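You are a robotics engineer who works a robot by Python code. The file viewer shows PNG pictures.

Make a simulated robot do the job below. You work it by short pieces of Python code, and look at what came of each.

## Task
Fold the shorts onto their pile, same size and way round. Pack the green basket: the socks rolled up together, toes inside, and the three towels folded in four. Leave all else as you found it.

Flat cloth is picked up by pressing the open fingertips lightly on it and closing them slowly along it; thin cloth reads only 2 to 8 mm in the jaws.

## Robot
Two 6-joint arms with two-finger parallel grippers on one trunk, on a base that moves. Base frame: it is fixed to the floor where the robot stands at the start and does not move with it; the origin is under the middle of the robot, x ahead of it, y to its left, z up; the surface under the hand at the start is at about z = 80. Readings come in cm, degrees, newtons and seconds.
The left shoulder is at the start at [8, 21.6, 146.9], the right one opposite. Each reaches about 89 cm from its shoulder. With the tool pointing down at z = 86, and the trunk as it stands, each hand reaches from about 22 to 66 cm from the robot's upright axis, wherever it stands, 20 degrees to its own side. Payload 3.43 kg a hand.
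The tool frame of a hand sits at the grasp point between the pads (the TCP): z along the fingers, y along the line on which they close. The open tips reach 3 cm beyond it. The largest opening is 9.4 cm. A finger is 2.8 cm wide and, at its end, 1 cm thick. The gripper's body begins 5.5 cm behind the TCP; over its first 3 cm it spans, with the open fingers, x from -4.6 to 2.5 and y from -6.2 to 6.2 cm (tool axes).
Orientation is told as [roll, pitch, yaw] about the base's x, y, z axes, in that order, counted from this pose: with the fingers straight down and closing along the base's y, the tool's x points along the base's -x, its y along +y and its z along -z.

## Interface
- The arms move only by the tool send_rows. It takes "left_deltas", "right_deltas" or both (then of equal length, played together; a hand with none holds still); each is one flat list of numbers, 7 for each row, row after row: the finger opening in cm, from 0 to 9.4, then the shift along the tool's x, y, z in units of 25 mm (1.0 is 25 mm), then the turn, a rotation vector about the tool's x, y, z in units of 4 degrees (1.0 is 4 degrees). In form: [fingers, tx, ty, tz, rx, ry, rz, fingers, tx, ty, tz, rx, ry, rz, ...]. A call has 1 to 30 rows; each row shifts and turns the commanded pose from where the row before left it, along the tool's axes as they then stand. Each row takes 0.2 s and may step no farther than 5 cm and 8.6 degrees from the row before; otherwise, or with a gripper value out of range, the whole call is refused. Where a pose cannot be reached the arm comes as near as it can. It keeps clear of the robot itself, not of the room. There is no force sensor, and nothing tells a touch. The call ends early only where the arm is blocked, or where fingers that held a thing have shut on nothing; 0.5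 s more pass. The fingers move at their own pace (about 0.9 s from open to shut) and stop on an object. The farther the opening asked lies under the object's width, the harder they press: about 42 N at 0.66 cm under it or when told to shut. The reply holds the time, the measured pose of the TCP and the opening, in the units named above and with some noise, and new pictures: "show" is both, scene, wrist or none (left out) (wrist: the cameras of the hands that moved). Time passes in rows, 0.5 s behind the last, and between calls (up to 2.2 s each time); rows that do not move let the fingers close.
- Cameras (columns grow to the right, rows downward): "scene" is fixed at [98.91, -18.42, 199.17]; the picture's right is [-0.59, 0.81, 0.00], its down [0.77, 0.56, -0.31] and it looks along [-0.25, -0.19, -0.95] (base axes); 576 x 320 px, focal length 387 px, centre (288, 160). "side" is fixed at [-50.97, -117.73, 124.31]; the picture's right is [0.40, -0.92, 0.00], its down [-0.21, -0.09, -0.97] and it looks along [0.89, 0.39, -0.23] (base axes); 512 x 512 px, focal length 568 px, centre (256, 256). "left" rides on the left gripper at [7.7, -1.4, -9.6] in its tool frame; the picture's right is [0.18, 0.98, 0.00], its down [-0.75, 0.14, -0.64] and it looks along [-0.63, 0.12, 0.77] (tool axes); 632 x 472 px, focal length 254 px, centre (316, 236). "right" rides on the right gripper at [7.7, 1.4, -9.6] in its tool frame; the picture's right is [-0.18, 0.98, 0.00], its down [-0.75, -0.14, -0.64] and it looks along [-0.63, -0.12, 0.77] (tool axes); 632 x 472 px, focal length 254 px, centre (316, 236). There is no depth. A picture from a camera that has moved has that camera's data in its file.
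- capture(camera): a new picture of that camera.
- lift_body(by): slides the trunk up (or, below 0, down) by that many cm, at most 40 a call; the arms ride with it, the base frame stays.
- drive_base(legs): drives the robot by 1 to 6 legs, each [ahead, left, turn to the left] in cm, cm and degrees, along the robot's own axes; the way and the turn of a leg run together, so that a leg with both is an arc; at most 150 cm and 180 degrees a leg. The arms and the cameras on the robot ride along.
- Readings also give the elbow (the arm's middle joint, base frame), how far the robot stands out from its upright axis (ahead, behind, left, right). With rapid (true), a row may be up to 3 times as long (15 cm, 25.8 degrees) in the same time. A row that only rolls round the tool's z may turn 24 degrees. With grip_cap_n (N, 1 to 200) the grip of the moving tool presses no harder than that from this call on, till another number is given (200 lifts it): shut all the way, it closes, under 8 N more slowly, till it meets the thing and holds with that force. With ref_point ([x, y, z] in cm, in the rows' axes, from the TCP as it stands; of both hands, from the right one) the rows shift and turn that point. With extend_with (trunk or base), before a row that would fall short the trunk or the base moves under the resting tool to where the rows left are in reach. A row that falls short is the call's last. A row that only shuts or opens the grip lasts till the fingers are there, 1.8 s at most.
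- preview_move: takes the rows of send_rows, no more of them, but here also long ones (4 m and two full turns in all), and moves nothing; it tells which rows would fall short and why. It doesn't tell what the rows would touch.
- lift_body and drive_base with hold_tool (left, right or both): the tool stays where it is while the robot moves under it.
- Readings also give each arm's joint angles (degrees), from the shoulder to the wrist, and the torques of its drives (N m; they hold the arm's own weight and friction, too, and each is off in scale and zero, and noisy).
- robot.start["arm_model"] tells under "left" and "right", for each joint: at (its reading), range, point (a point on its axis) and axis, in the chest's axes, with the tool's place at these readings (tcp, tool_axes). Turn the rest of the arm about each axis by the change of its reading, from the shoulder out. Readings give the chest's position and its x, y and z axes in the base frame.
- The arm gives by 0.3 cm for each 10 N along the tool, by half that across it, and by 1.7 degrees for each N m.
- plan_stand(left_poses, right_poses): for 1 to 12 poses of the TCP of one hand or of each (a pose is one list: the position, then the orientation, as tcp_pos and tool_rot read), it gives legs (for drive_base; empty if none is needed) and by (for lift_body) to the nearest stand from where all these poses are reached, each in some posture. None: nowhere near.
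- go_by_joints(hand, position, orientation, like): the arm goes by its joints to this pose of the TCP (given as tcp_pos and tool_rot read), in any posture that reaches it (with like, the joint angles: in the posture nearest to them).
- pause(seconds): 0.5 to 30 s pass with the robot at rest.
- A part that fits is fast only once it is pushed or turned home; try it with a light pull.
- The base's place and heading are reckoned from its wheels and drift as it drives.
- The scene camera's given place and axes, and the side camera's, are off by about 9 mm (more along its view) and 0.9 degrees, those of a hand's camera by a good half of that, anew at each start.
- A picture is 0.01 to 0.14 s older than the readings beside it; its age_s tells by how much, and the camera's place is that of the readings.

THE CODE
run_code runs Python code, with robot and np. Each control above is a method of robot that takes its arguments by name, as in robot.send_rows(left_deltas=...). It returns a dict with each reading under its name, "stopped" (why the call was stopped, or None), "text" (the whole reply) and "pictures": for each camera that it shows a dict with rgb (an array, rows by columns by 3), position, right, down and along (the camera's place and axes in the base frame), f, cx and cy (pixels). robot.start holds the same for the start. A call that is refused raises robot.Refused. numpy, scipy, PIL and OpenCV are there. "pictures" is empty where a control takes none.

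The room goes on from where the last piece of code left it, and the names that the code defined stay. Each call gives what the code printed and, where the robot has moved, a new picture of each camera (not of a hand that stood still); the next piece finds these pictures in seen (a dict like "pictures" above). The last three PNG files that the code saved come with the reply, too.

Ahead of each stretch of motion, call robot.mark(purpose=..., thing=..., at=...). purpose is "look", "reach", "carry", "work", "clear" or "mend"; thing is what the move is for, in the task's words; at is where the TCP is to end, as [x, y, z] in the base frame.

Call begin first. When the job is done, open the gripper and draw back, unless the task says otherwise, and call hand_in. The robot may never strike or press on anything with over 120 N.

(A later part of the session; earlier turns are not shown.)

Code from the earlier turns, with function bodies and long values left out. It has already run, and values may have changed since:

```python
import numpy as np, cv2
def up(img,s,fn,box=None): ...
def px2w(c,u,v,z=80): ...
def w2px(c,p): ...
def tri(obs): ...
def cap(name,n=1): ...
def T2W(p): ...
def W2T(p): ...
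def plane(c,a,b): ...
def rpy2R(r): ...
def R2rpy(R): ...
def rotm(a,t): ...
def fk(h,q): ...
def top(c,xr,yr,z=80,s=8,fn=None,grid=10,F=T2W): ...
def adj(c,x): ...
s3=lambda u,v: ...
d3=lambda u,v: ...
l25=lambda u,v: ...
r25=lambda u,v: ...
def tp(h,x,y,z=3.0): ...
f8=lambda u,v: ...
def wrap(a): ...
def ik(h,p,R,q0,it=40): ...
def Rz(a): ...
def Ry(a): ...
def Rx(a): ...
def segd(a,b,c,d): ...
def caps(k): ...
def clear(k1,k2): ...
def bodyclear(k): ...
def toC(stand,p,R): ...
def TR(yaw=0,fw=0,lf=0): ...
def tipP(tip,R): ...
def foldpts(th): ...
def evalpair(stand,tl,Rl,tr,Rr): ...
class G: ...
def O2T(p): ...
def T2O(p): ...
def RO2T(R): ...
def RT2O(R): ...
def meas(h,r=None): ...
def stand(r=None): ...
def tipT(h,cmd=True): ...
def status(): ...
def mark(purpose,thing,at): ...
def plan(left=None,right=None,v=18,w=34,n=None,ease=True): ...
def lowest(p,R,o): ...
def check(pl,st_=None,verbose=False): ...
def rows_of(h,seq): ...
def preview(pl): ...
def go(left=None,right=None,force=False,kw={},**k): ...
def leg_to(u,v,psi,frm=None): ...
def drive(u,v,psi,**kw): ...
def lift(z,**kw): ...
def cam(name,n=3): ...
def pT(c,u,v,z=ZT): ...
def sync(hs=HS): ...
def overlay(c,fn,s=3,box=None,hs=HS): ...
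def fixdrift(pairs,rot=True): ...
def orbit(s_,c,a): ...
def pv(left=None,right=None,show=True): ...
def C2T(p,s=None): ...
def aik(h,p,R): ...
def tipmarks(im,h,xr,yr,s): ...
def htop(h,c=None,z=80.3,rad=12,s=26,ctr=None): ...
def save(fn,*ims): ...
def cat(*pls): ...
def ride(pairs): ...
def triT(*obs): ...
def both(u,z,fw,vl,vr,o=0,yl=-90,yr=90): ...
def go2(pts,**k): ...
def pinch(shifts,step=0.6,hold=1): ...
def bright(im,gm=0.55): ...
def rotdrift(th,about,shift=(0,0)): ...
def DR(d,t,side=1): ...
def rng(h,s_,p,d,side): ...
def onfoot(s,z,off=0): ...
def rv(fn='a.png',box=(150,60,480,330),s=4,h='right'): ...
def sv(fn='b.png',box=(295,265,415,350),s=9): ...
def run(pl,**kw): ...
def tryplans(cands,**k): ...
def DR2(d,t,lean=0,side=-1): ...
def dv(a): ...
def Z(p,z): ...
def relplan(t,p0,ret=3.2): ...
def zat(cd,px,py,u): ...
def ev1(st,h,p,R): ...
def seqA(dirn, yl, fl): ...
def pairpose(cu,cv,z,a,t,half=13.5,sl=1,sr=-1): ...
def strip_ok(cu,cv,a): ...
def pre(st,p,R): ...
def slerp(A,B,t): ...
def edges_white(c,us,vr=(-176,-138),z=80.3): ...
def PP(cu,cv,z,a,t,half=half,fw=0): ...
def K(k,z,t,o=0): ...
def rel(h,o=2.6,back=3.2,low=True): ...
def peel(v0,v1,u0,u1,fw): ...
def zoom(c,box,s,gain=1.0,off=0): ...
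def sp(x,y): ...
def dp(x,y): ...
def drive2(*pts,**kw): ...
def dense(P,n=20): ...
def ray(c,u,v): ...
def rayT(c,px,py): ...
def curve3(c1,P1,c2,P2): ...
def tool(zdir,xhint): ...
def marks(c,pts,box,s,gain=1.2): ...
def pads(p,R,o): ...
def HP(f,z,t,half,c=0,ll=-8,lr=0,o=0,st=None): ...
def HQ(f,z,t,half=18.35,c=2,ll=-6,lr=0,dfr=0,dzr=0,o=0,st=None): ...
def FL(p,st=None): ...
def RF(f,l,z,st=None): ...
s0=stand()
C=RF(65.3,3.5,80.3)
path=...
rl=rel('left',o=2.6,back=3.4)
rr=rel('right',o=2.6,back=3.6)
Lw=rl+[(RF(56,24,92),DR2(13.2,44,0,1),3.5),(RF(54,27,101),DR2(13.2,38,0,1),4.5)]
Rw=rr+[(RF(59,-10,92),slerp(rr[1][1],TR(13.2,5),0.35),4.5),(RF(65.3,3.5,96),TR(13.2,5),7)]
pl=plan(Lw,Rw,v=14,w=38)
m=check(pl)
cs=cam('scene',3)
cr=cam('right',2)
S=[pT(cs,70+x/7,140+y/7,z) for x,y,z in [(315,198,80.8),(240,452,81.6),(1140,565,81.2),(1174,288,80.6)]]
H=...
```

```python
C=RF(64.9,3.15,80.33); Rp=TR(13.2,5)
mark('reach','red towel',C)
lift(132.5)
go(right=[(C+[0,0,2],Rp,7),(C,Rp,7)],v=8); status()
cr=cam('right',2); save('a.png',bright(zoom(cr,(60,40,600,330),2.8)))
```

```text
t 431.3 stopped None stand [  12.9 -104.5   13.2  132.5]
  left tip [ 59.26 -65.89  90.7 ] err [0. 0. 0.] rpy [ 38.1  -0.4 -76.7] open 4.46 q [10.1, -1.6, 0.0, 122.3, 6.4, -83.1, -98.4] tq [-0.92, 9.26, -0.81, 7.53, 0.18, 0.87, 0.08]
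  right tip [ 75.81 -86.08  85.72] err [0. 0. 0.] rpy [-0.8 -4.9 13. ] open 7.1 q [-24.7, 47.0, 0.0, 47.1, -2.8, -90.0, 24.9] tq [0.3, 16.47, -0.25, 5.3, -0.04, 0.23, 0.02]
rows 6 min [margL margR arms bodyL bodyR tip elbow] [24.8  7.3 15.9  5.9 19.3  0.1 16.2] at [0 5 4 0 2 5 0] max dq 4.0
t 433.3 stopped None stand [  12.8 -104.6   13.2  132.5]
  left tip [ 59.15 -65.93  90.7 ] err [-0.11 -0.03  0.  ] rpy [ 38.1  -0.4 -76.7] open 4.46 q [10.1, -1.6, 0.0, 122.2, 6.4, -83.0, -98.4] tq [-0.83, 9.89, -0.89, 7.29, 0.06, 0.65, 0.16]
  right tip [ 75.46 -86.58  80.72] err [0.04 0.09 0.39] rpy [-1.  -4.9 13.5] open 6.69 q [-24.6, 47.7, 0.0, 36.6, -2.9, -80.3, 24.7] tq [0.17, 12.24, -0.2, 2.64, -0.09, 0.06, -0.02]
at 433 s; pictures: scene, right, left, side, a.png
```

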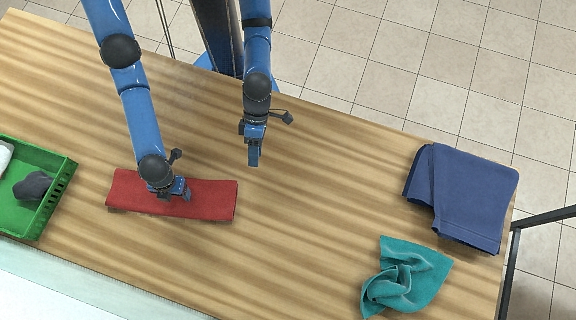

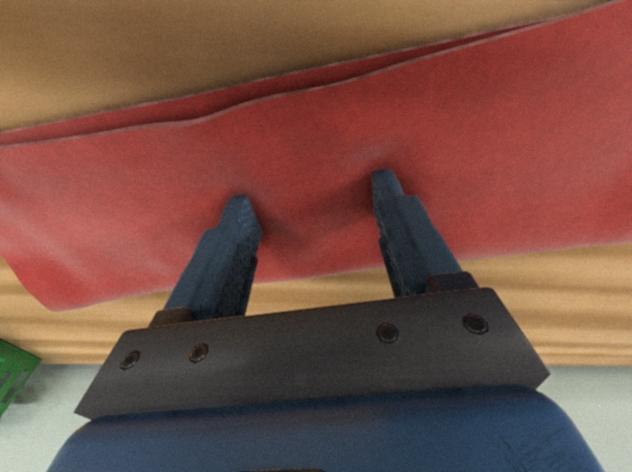

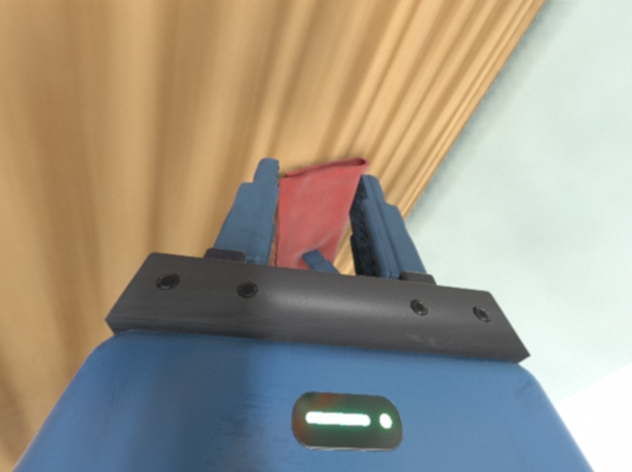

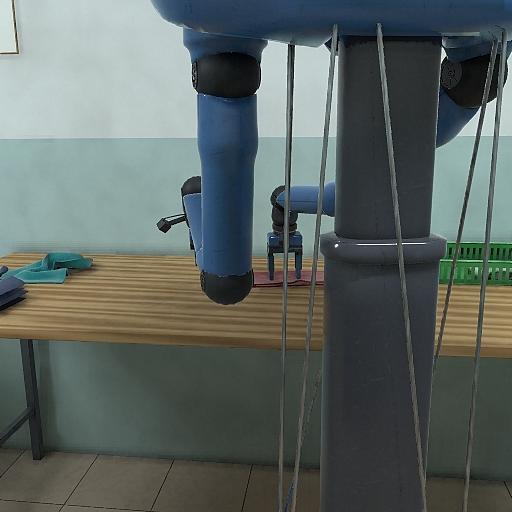

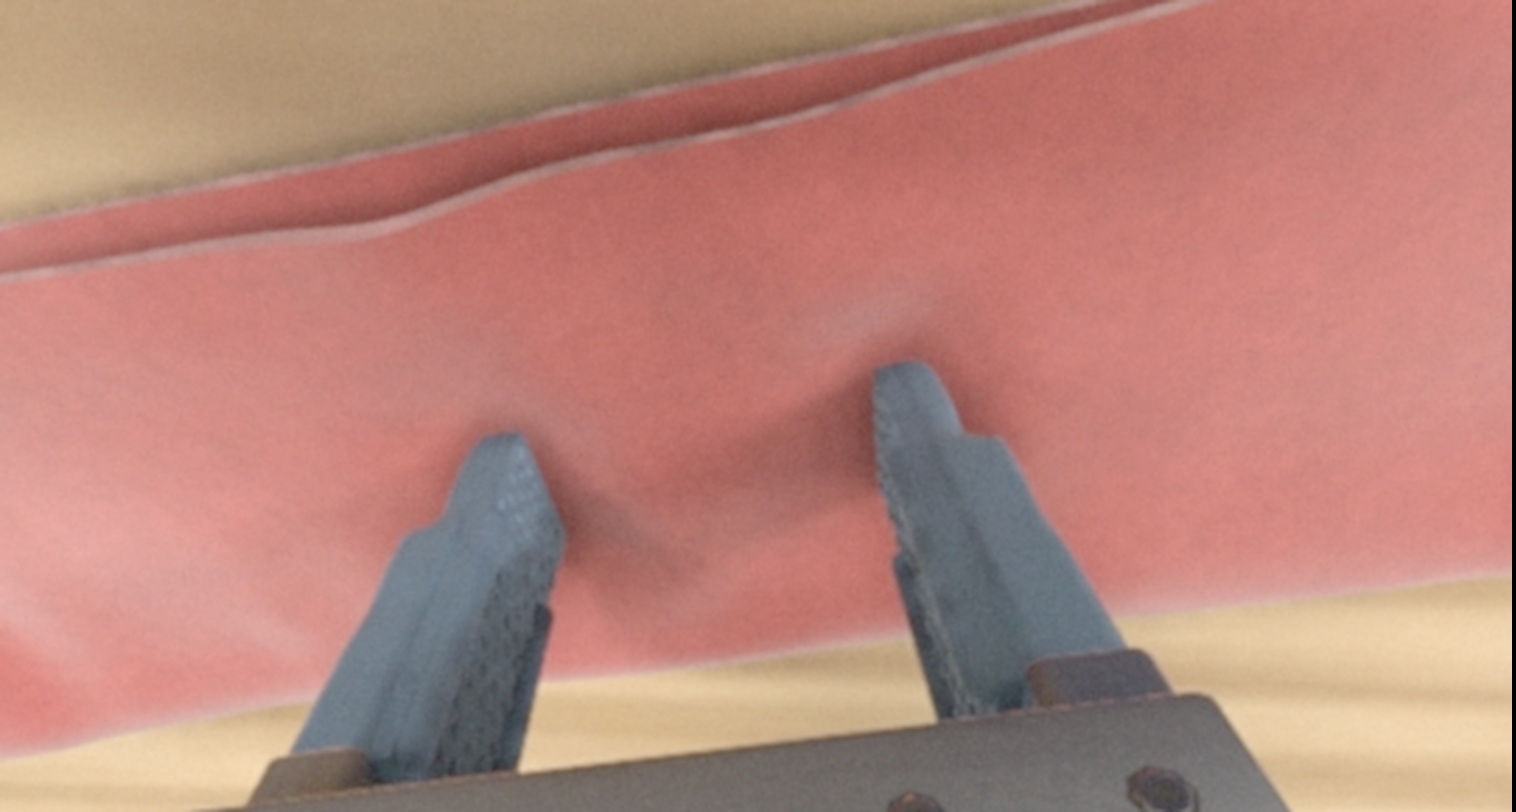

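```python
sh=RF(0,-1.4,0)-RF(0,0,0)
mark('work','red towel',C+sh)
run(pinch({'right':sh},step=0.8)); status()
cr=cam('right',2); cs=cam('scene',2); cd=cam('side',2); cl=cam('left',2)
save('a.png',bright(zoom(cr,(60,40,600,330),2.8)))
save('b.png',zoom(cs,(70,140,270,250),5),zoom(cd,(230,240,340,300),8,1.4))
```

```text
t 435.6 stopped None stand [  12.8 -104.5   13.2  132.5]
  left tip [ 59.17 -65.87  90.68] err [-0.09  0.02 -0.02] rpy [ 38.1  -0.4 -76.7] open 4.46 q [10.1, -1.6, 0.0, 122.2, 6.4, -83.0, -98.4] tq [-0.78, 10.37, -0.51, 7.79, 0.12, 0.68, 0.1]
  right tip [ 75.81 -87.89  80.74] err [0.06 0.14 0.42] rpy [-0.9 -5.1 13.3] open 0.81 q [-23.4, 45.4, 0.0, 41.1, -2.8, -82.2, 23.5] tq [2.15, 12.65, -0.16, 3.08, -0.39, 0.02, -0.04]
at 436 s; pictures: scene, right, side, a.png, b.png
```

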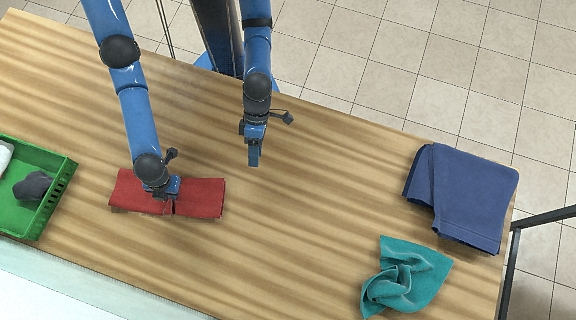

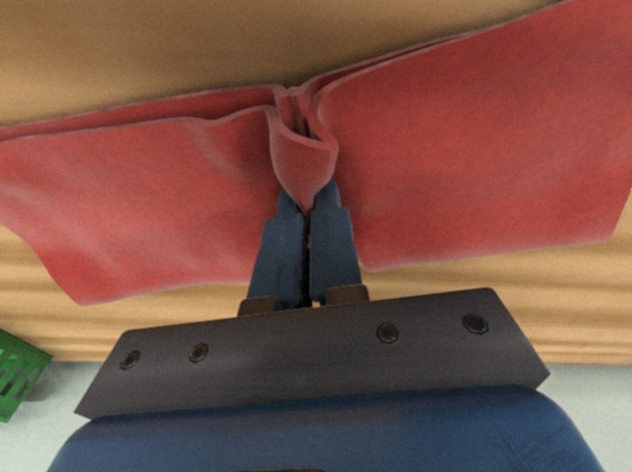

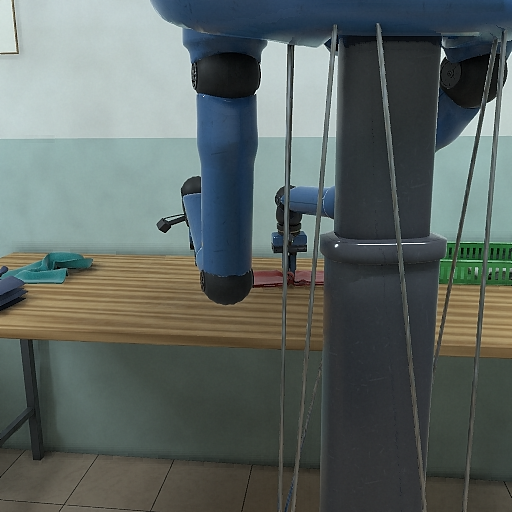

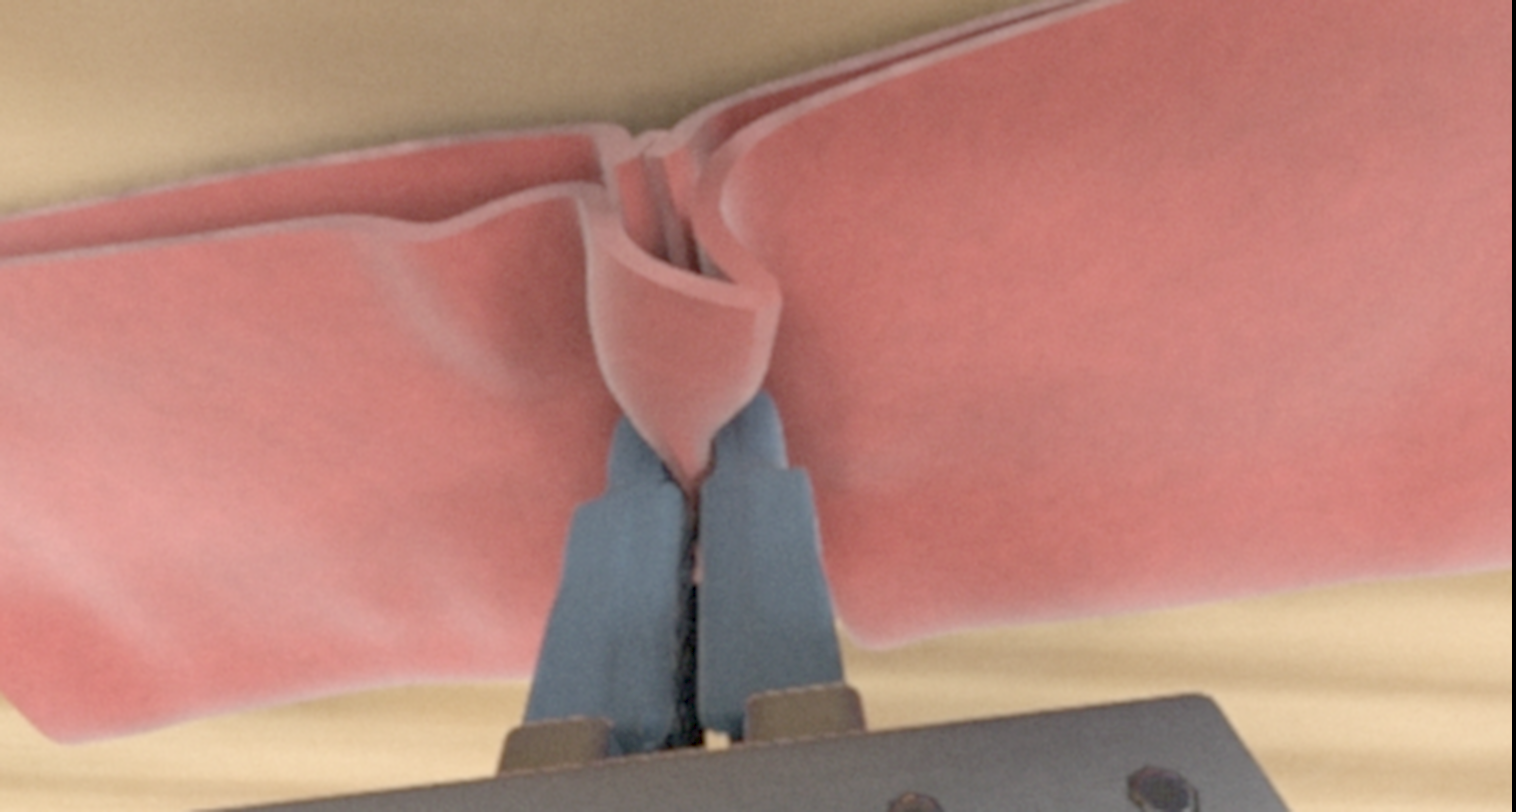

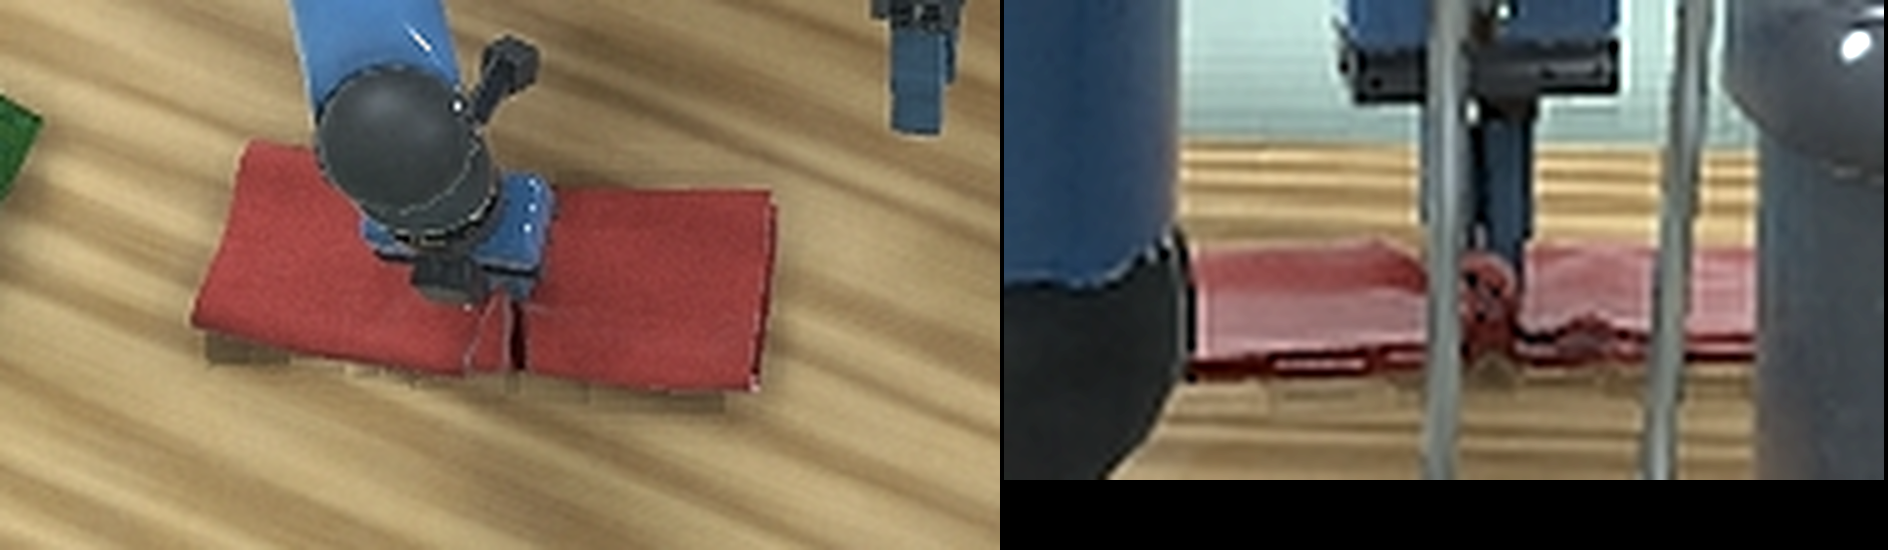

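```python
mark('carry','red towel',tipT('right')[0]+[0,0,7])
lift(139.5)
cr=cam('right',2); cs=cam('scene',2); cd=cam('side',2); cl=cam('left',2)
save('a.png',bright(zoom(cr,(60,0,600,330),2.8)))
save('b.png',zoom(cs,(70,140,270,250),5),zoom(cd,(230,230,340,300),8,1.4))
```

```text
t 437.0 stopped None stand [  13.  -104.5   13.2  139.5]
  left tip [ 59.23 -65.93  97.58] err [0. 0. 0.] rpy [ 38.   -0.4 -76.7] open 4.46 q [10.0, -1.7, 0.0, 122.3, 6.4, -83.0, -98.4] tq [-1.07, 10.39, -0.72, 7.84, 0.16, 0.6, 0.1]
  right tip [ 75.76 -88.09  87.26] err [0. 0. 0.] rpy [-1.1 -5.  13.4] open 0.8 q [-23.4, 45.2, 0.0, 40.9, -3.0, -81.9, 23.5] tq [0.29, 16.09, -0.26, 5.81, -0.02, -0.03, 0.0]
at 438 s; pictures: scene, right, left, side, a.png, b.png
```

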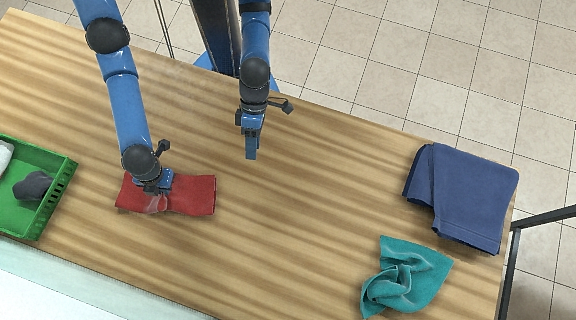

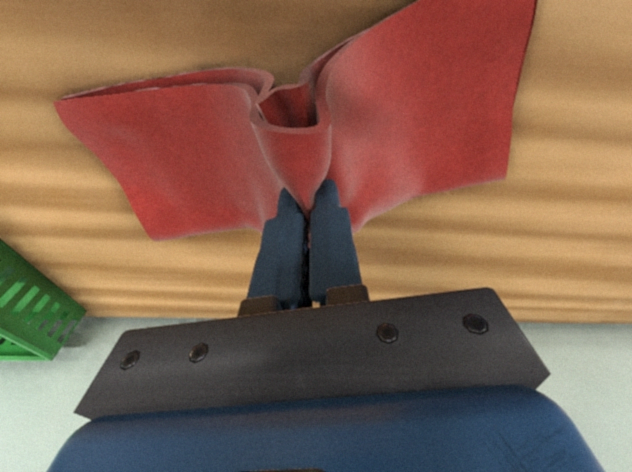

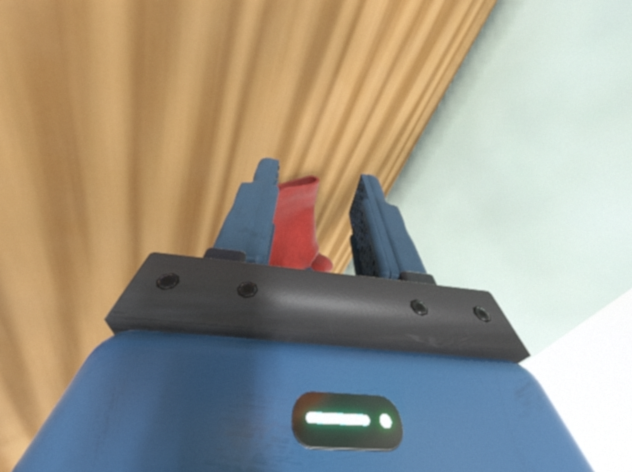

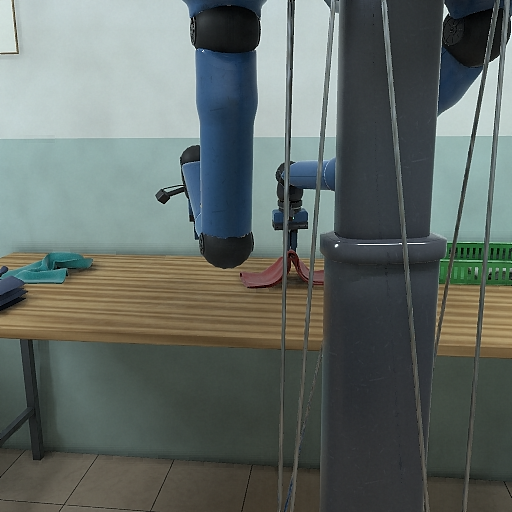

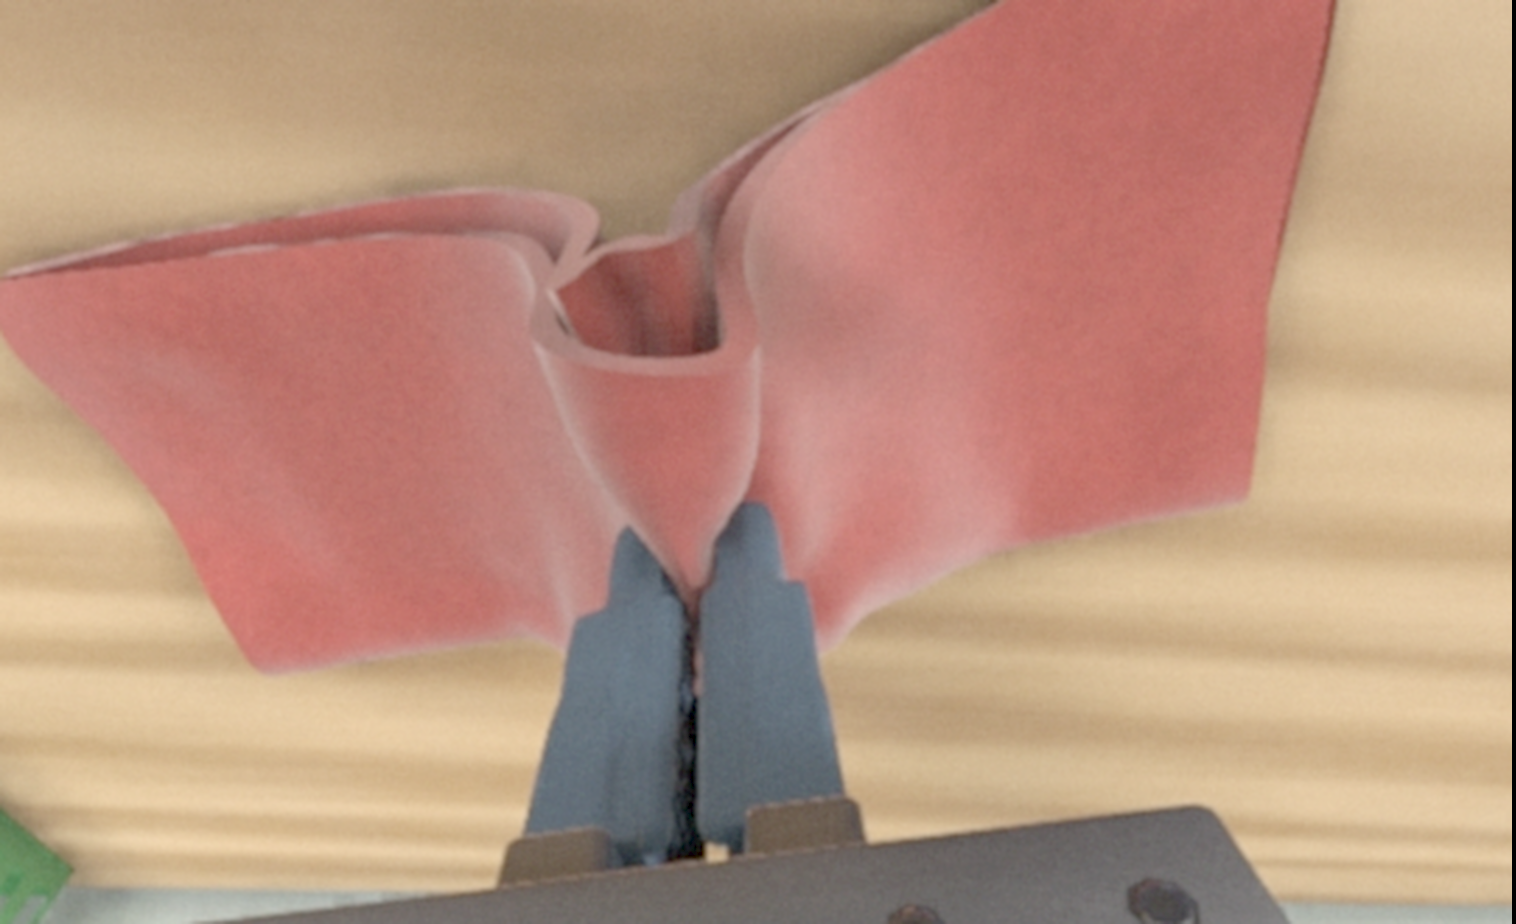

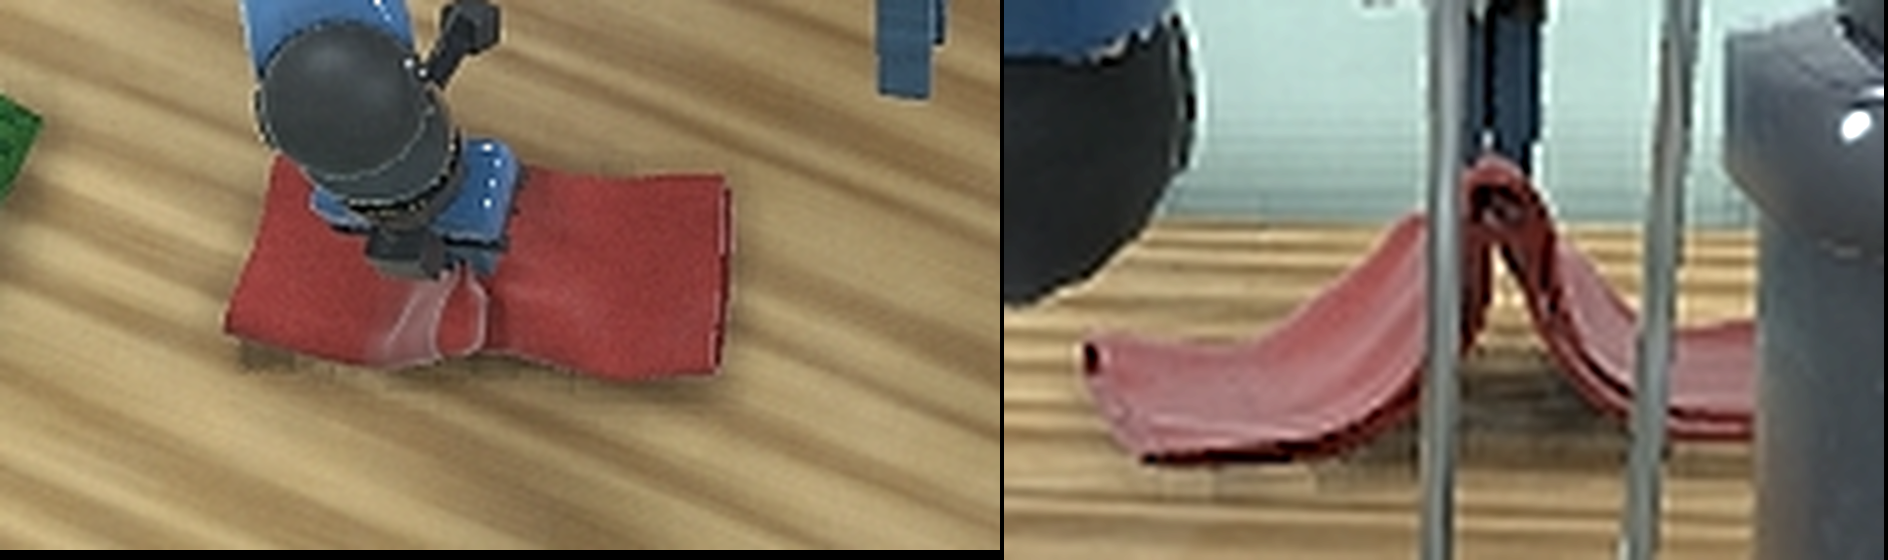

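```python
p,R=tipT('right')
q=RF(66,-3,106)
mark('carry','red towel',q)
go(right=[(p+[0,0,9],R,0),(q,TR(8,8,3),0)],v=14)
cr=cam('right',1); cs=cam('scene',1); cd=cam('side',1); cl=cam('left',1)
save('a.png',bright(zoom(cr,(150,0,500,300),3)),bright(zoom(cl,(150,100,500,300),2.4)))
save('b.png',zoom(cs,(70,140,220,230),6),zoom(cd,(260,170,350,300),6,1.4))
status()
```

```text
rows 10 min [margL margR arms bodyL bodyR tip elbow] [24.8  3.2 16.7  5.8 18.8  8.  23.2] at [0 9 4 0 2 0 0] max dq 5.0
t 440.1 stopped None stand [  13.  -104.5   13.2  139.5]
  left tip [ 59.23 -65.93  97.62] err [ 0.01 -0.    0.04] rpy [ 38.   -0.4 -76.7] open 4.46 q [10.0, -1.7, 0.0, 122.3, 6.4, -83.1, -98.4] tq [-1.1, 9.84, -1.01, 7.5, 0.13, 0.67, 0.1]
  right tip [ 77.9  -92.35 106.01] err [-0.01  0.04  0.01] rpy [ 1.8 -8.2  7.8] open 0.79 q [-18.4, 45.0, 0.0, 75.3, -1.8, -112.0, 22.9] tq [0.17, 16.37, -0.14, 5.2, -0.08, 0.36, 0.11]
at 441 s; pictures: scene, right, side, a.png, b.png
```

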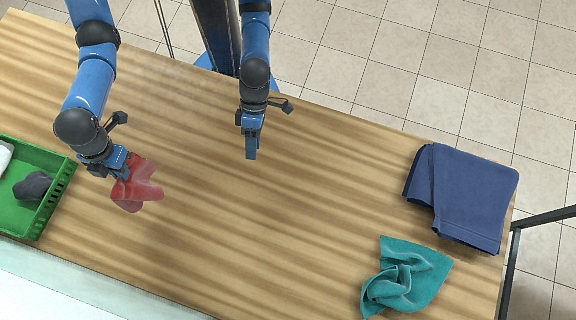

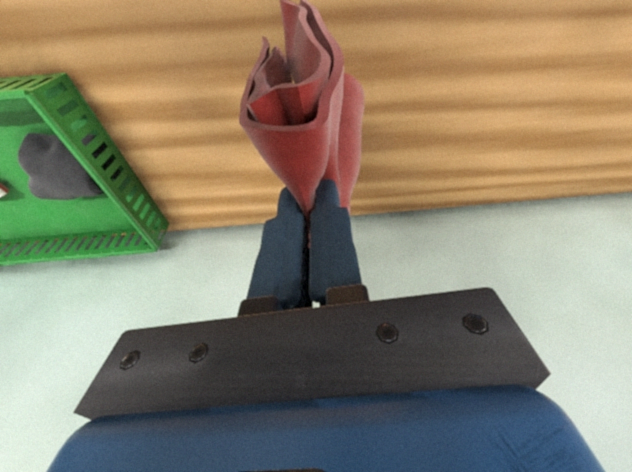

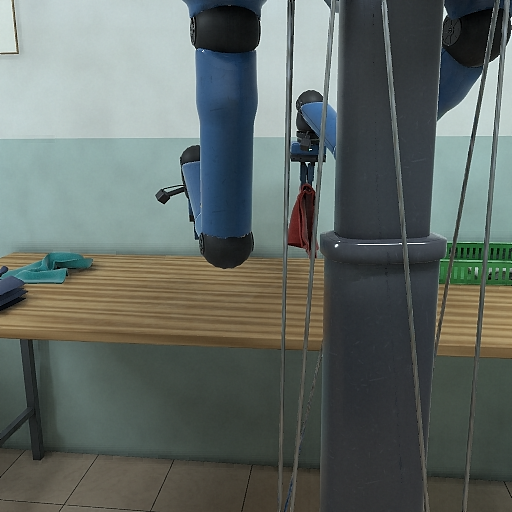

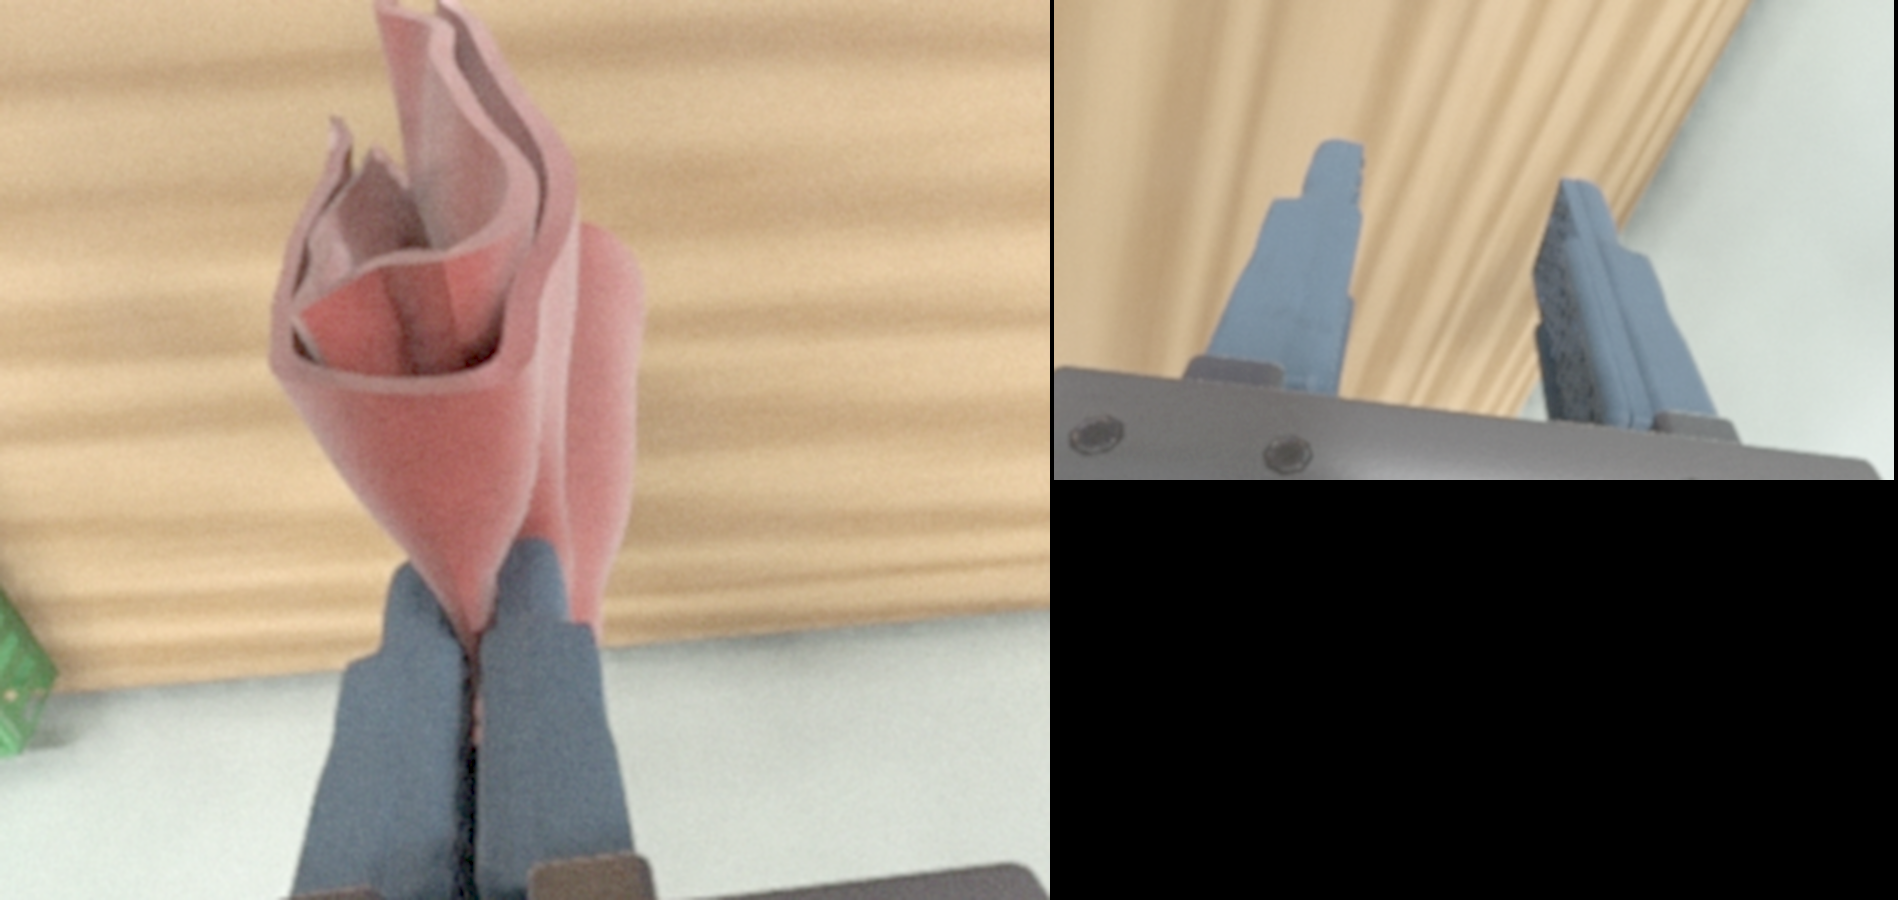

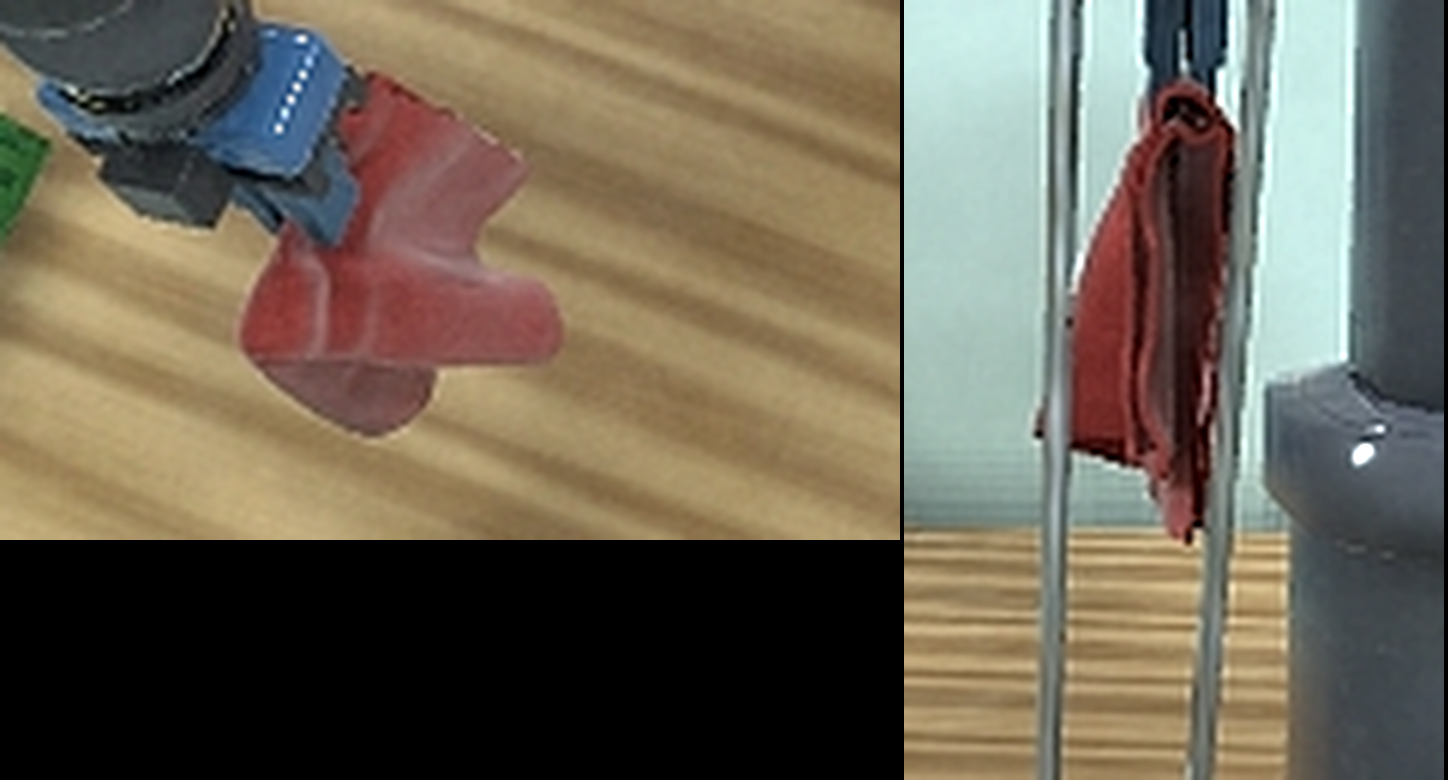

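```python
print('lead near outer',triT((cd,260+(1198-904)/6,170+528/6),(cr,150+335/3,118/3)))
print('lead near inner',triT((cd,260+(1187-904)/6,170+543/6),(cr,150+378/3,150/3)))
print('trail near',triT((cd,260+(1160-904)/6,170+490/6),(cr,150+385/3,0),(cs,70+528/6,140+172/6)))
print('trail far',triT((cd,260+(1036-904)/6,170+430/6),(cr,150+640/3,270/3),(cs,70+562/6,140+325/6)))
print('lead far',[pT(cs,70+400/6,140+432/6,z).round(1) for z in (86,88,90)])
print(tipT('right')[0])
```

```text
lead near outer (array([ 73.5, -94.8,  87.4]), [array([ 3.6, -0.4]), array([10.9, -2. ])])
lead near inner (array([ 74.6, -94. ,  86.3]), [array([ 2.7, -0.2]), array([ 7.4, -1.2])])
trail near (array([ 71. , -92.7,  89.4]), [array([2.3, 0.6]), array([13.3,  2.6]), array([-1.2, -1.3])])
trail far (array([ 77.6, -86.5,  91. ]), [array([2.1, 0.1]), array([2.3, 3.1]), array([ 1.7, -0.4])])
lead far [array([ 84.8, -94. ,  86. ]), array([ 84.9, -93.1,  88. ]), array([ 85. , -92.3,  90. ])]
[ 77.91168656 -92.38434122 106.        ]
at 441 s; pictures: none, as the robot has not moved
```

```python
path=[(83,-118,108,12,14),(85,-126,108,12,16),(85.6,-134,107,11,18),(85.8,-139.5,105,10,20),(85.8,-143,103,9,25),(86,-147,100.7,9,27),(86.2,-151,97,8,29),(86.3,-154.5,92.5,8,32),(86.3,-157,88.5,8,34),(86.3,-160,84.8,8,36),(86,-162.5,88,8,36)]
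for st in [(13.8,-136,20,139.5),(13.8,-136,23,139.5),(13.8,-135,23,139.5)]:
    r=[ev1(st,'right',(u,v,z),TR(0,fw,lf)) for (u,v,z,fw,lf) in path]
    print('  ',st,np.round([x[0] for x in r],0),round(min(x[1] for x in r),1), RF(66,-3,106,st).round(1))
```

```text
(13.8, -136, 20, 139.5) [12.  9.  6.  6.  8. 10. 14. 20. 16.  0.  5.] 22.5 [  76.8 -116.2  106. ]
   (13.8, -136, 23, 139.5) [10.  7.  5.  5.  7.  9. 12. 18. 18.  2.  8.] 22.4 [  75.7 -113.   106. ]
   (13.8, -135, 23, 139.5) [ 9.  6.  4.  4.  6.  9. 12. 18. 17.  1.  6.] 22.3 [  75.7 -112.   106. ]
at 441 s; pictures: none, as the robot has not moved
```

```python
mark('carry','red towel',(75.7,-113,106))
drive(13.8,-136,23.5)
cr=cam('right',2); cs=cam('scene',2); cd=cam('side',2)
save('a.png',bright(zoom(cr,(0,0,450,330),3.6)))
save('b.png',zoom(cs,(0,110,160,250),6),zoom(cd,(330,170,512,300),5,1.4))
```

```text
t 444.2 stopped None stand [  13.9 -136.4   23.4  139.5]
  left tip [ 52.61 -90.22  97.64] err [0. 0. 0.] rpy [ 37.9  -0.  -66.5] open 4.46 q [9.9, -1.6, 0.0, 122.3, 6.1, -83.2, -98.4] tq [-1.5, 9.68, -0.98, 7.57, 0.01, 0.68, 0.15]
  right tip [  75.74 -112.96  105.99] err [0. 0. 0.] rpy [ 1.9 -8.2 17.8] open 0.78 q [-18.4, 45.0, 0.0, 75.2, -1.8, -111.9, 23.0] tq [-0.11, 15.74, -0.22, 5.58, 0.1, 0.29, -0.19]
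at 445 s; pictures: scene, right, left, side, a.png, b.png
```

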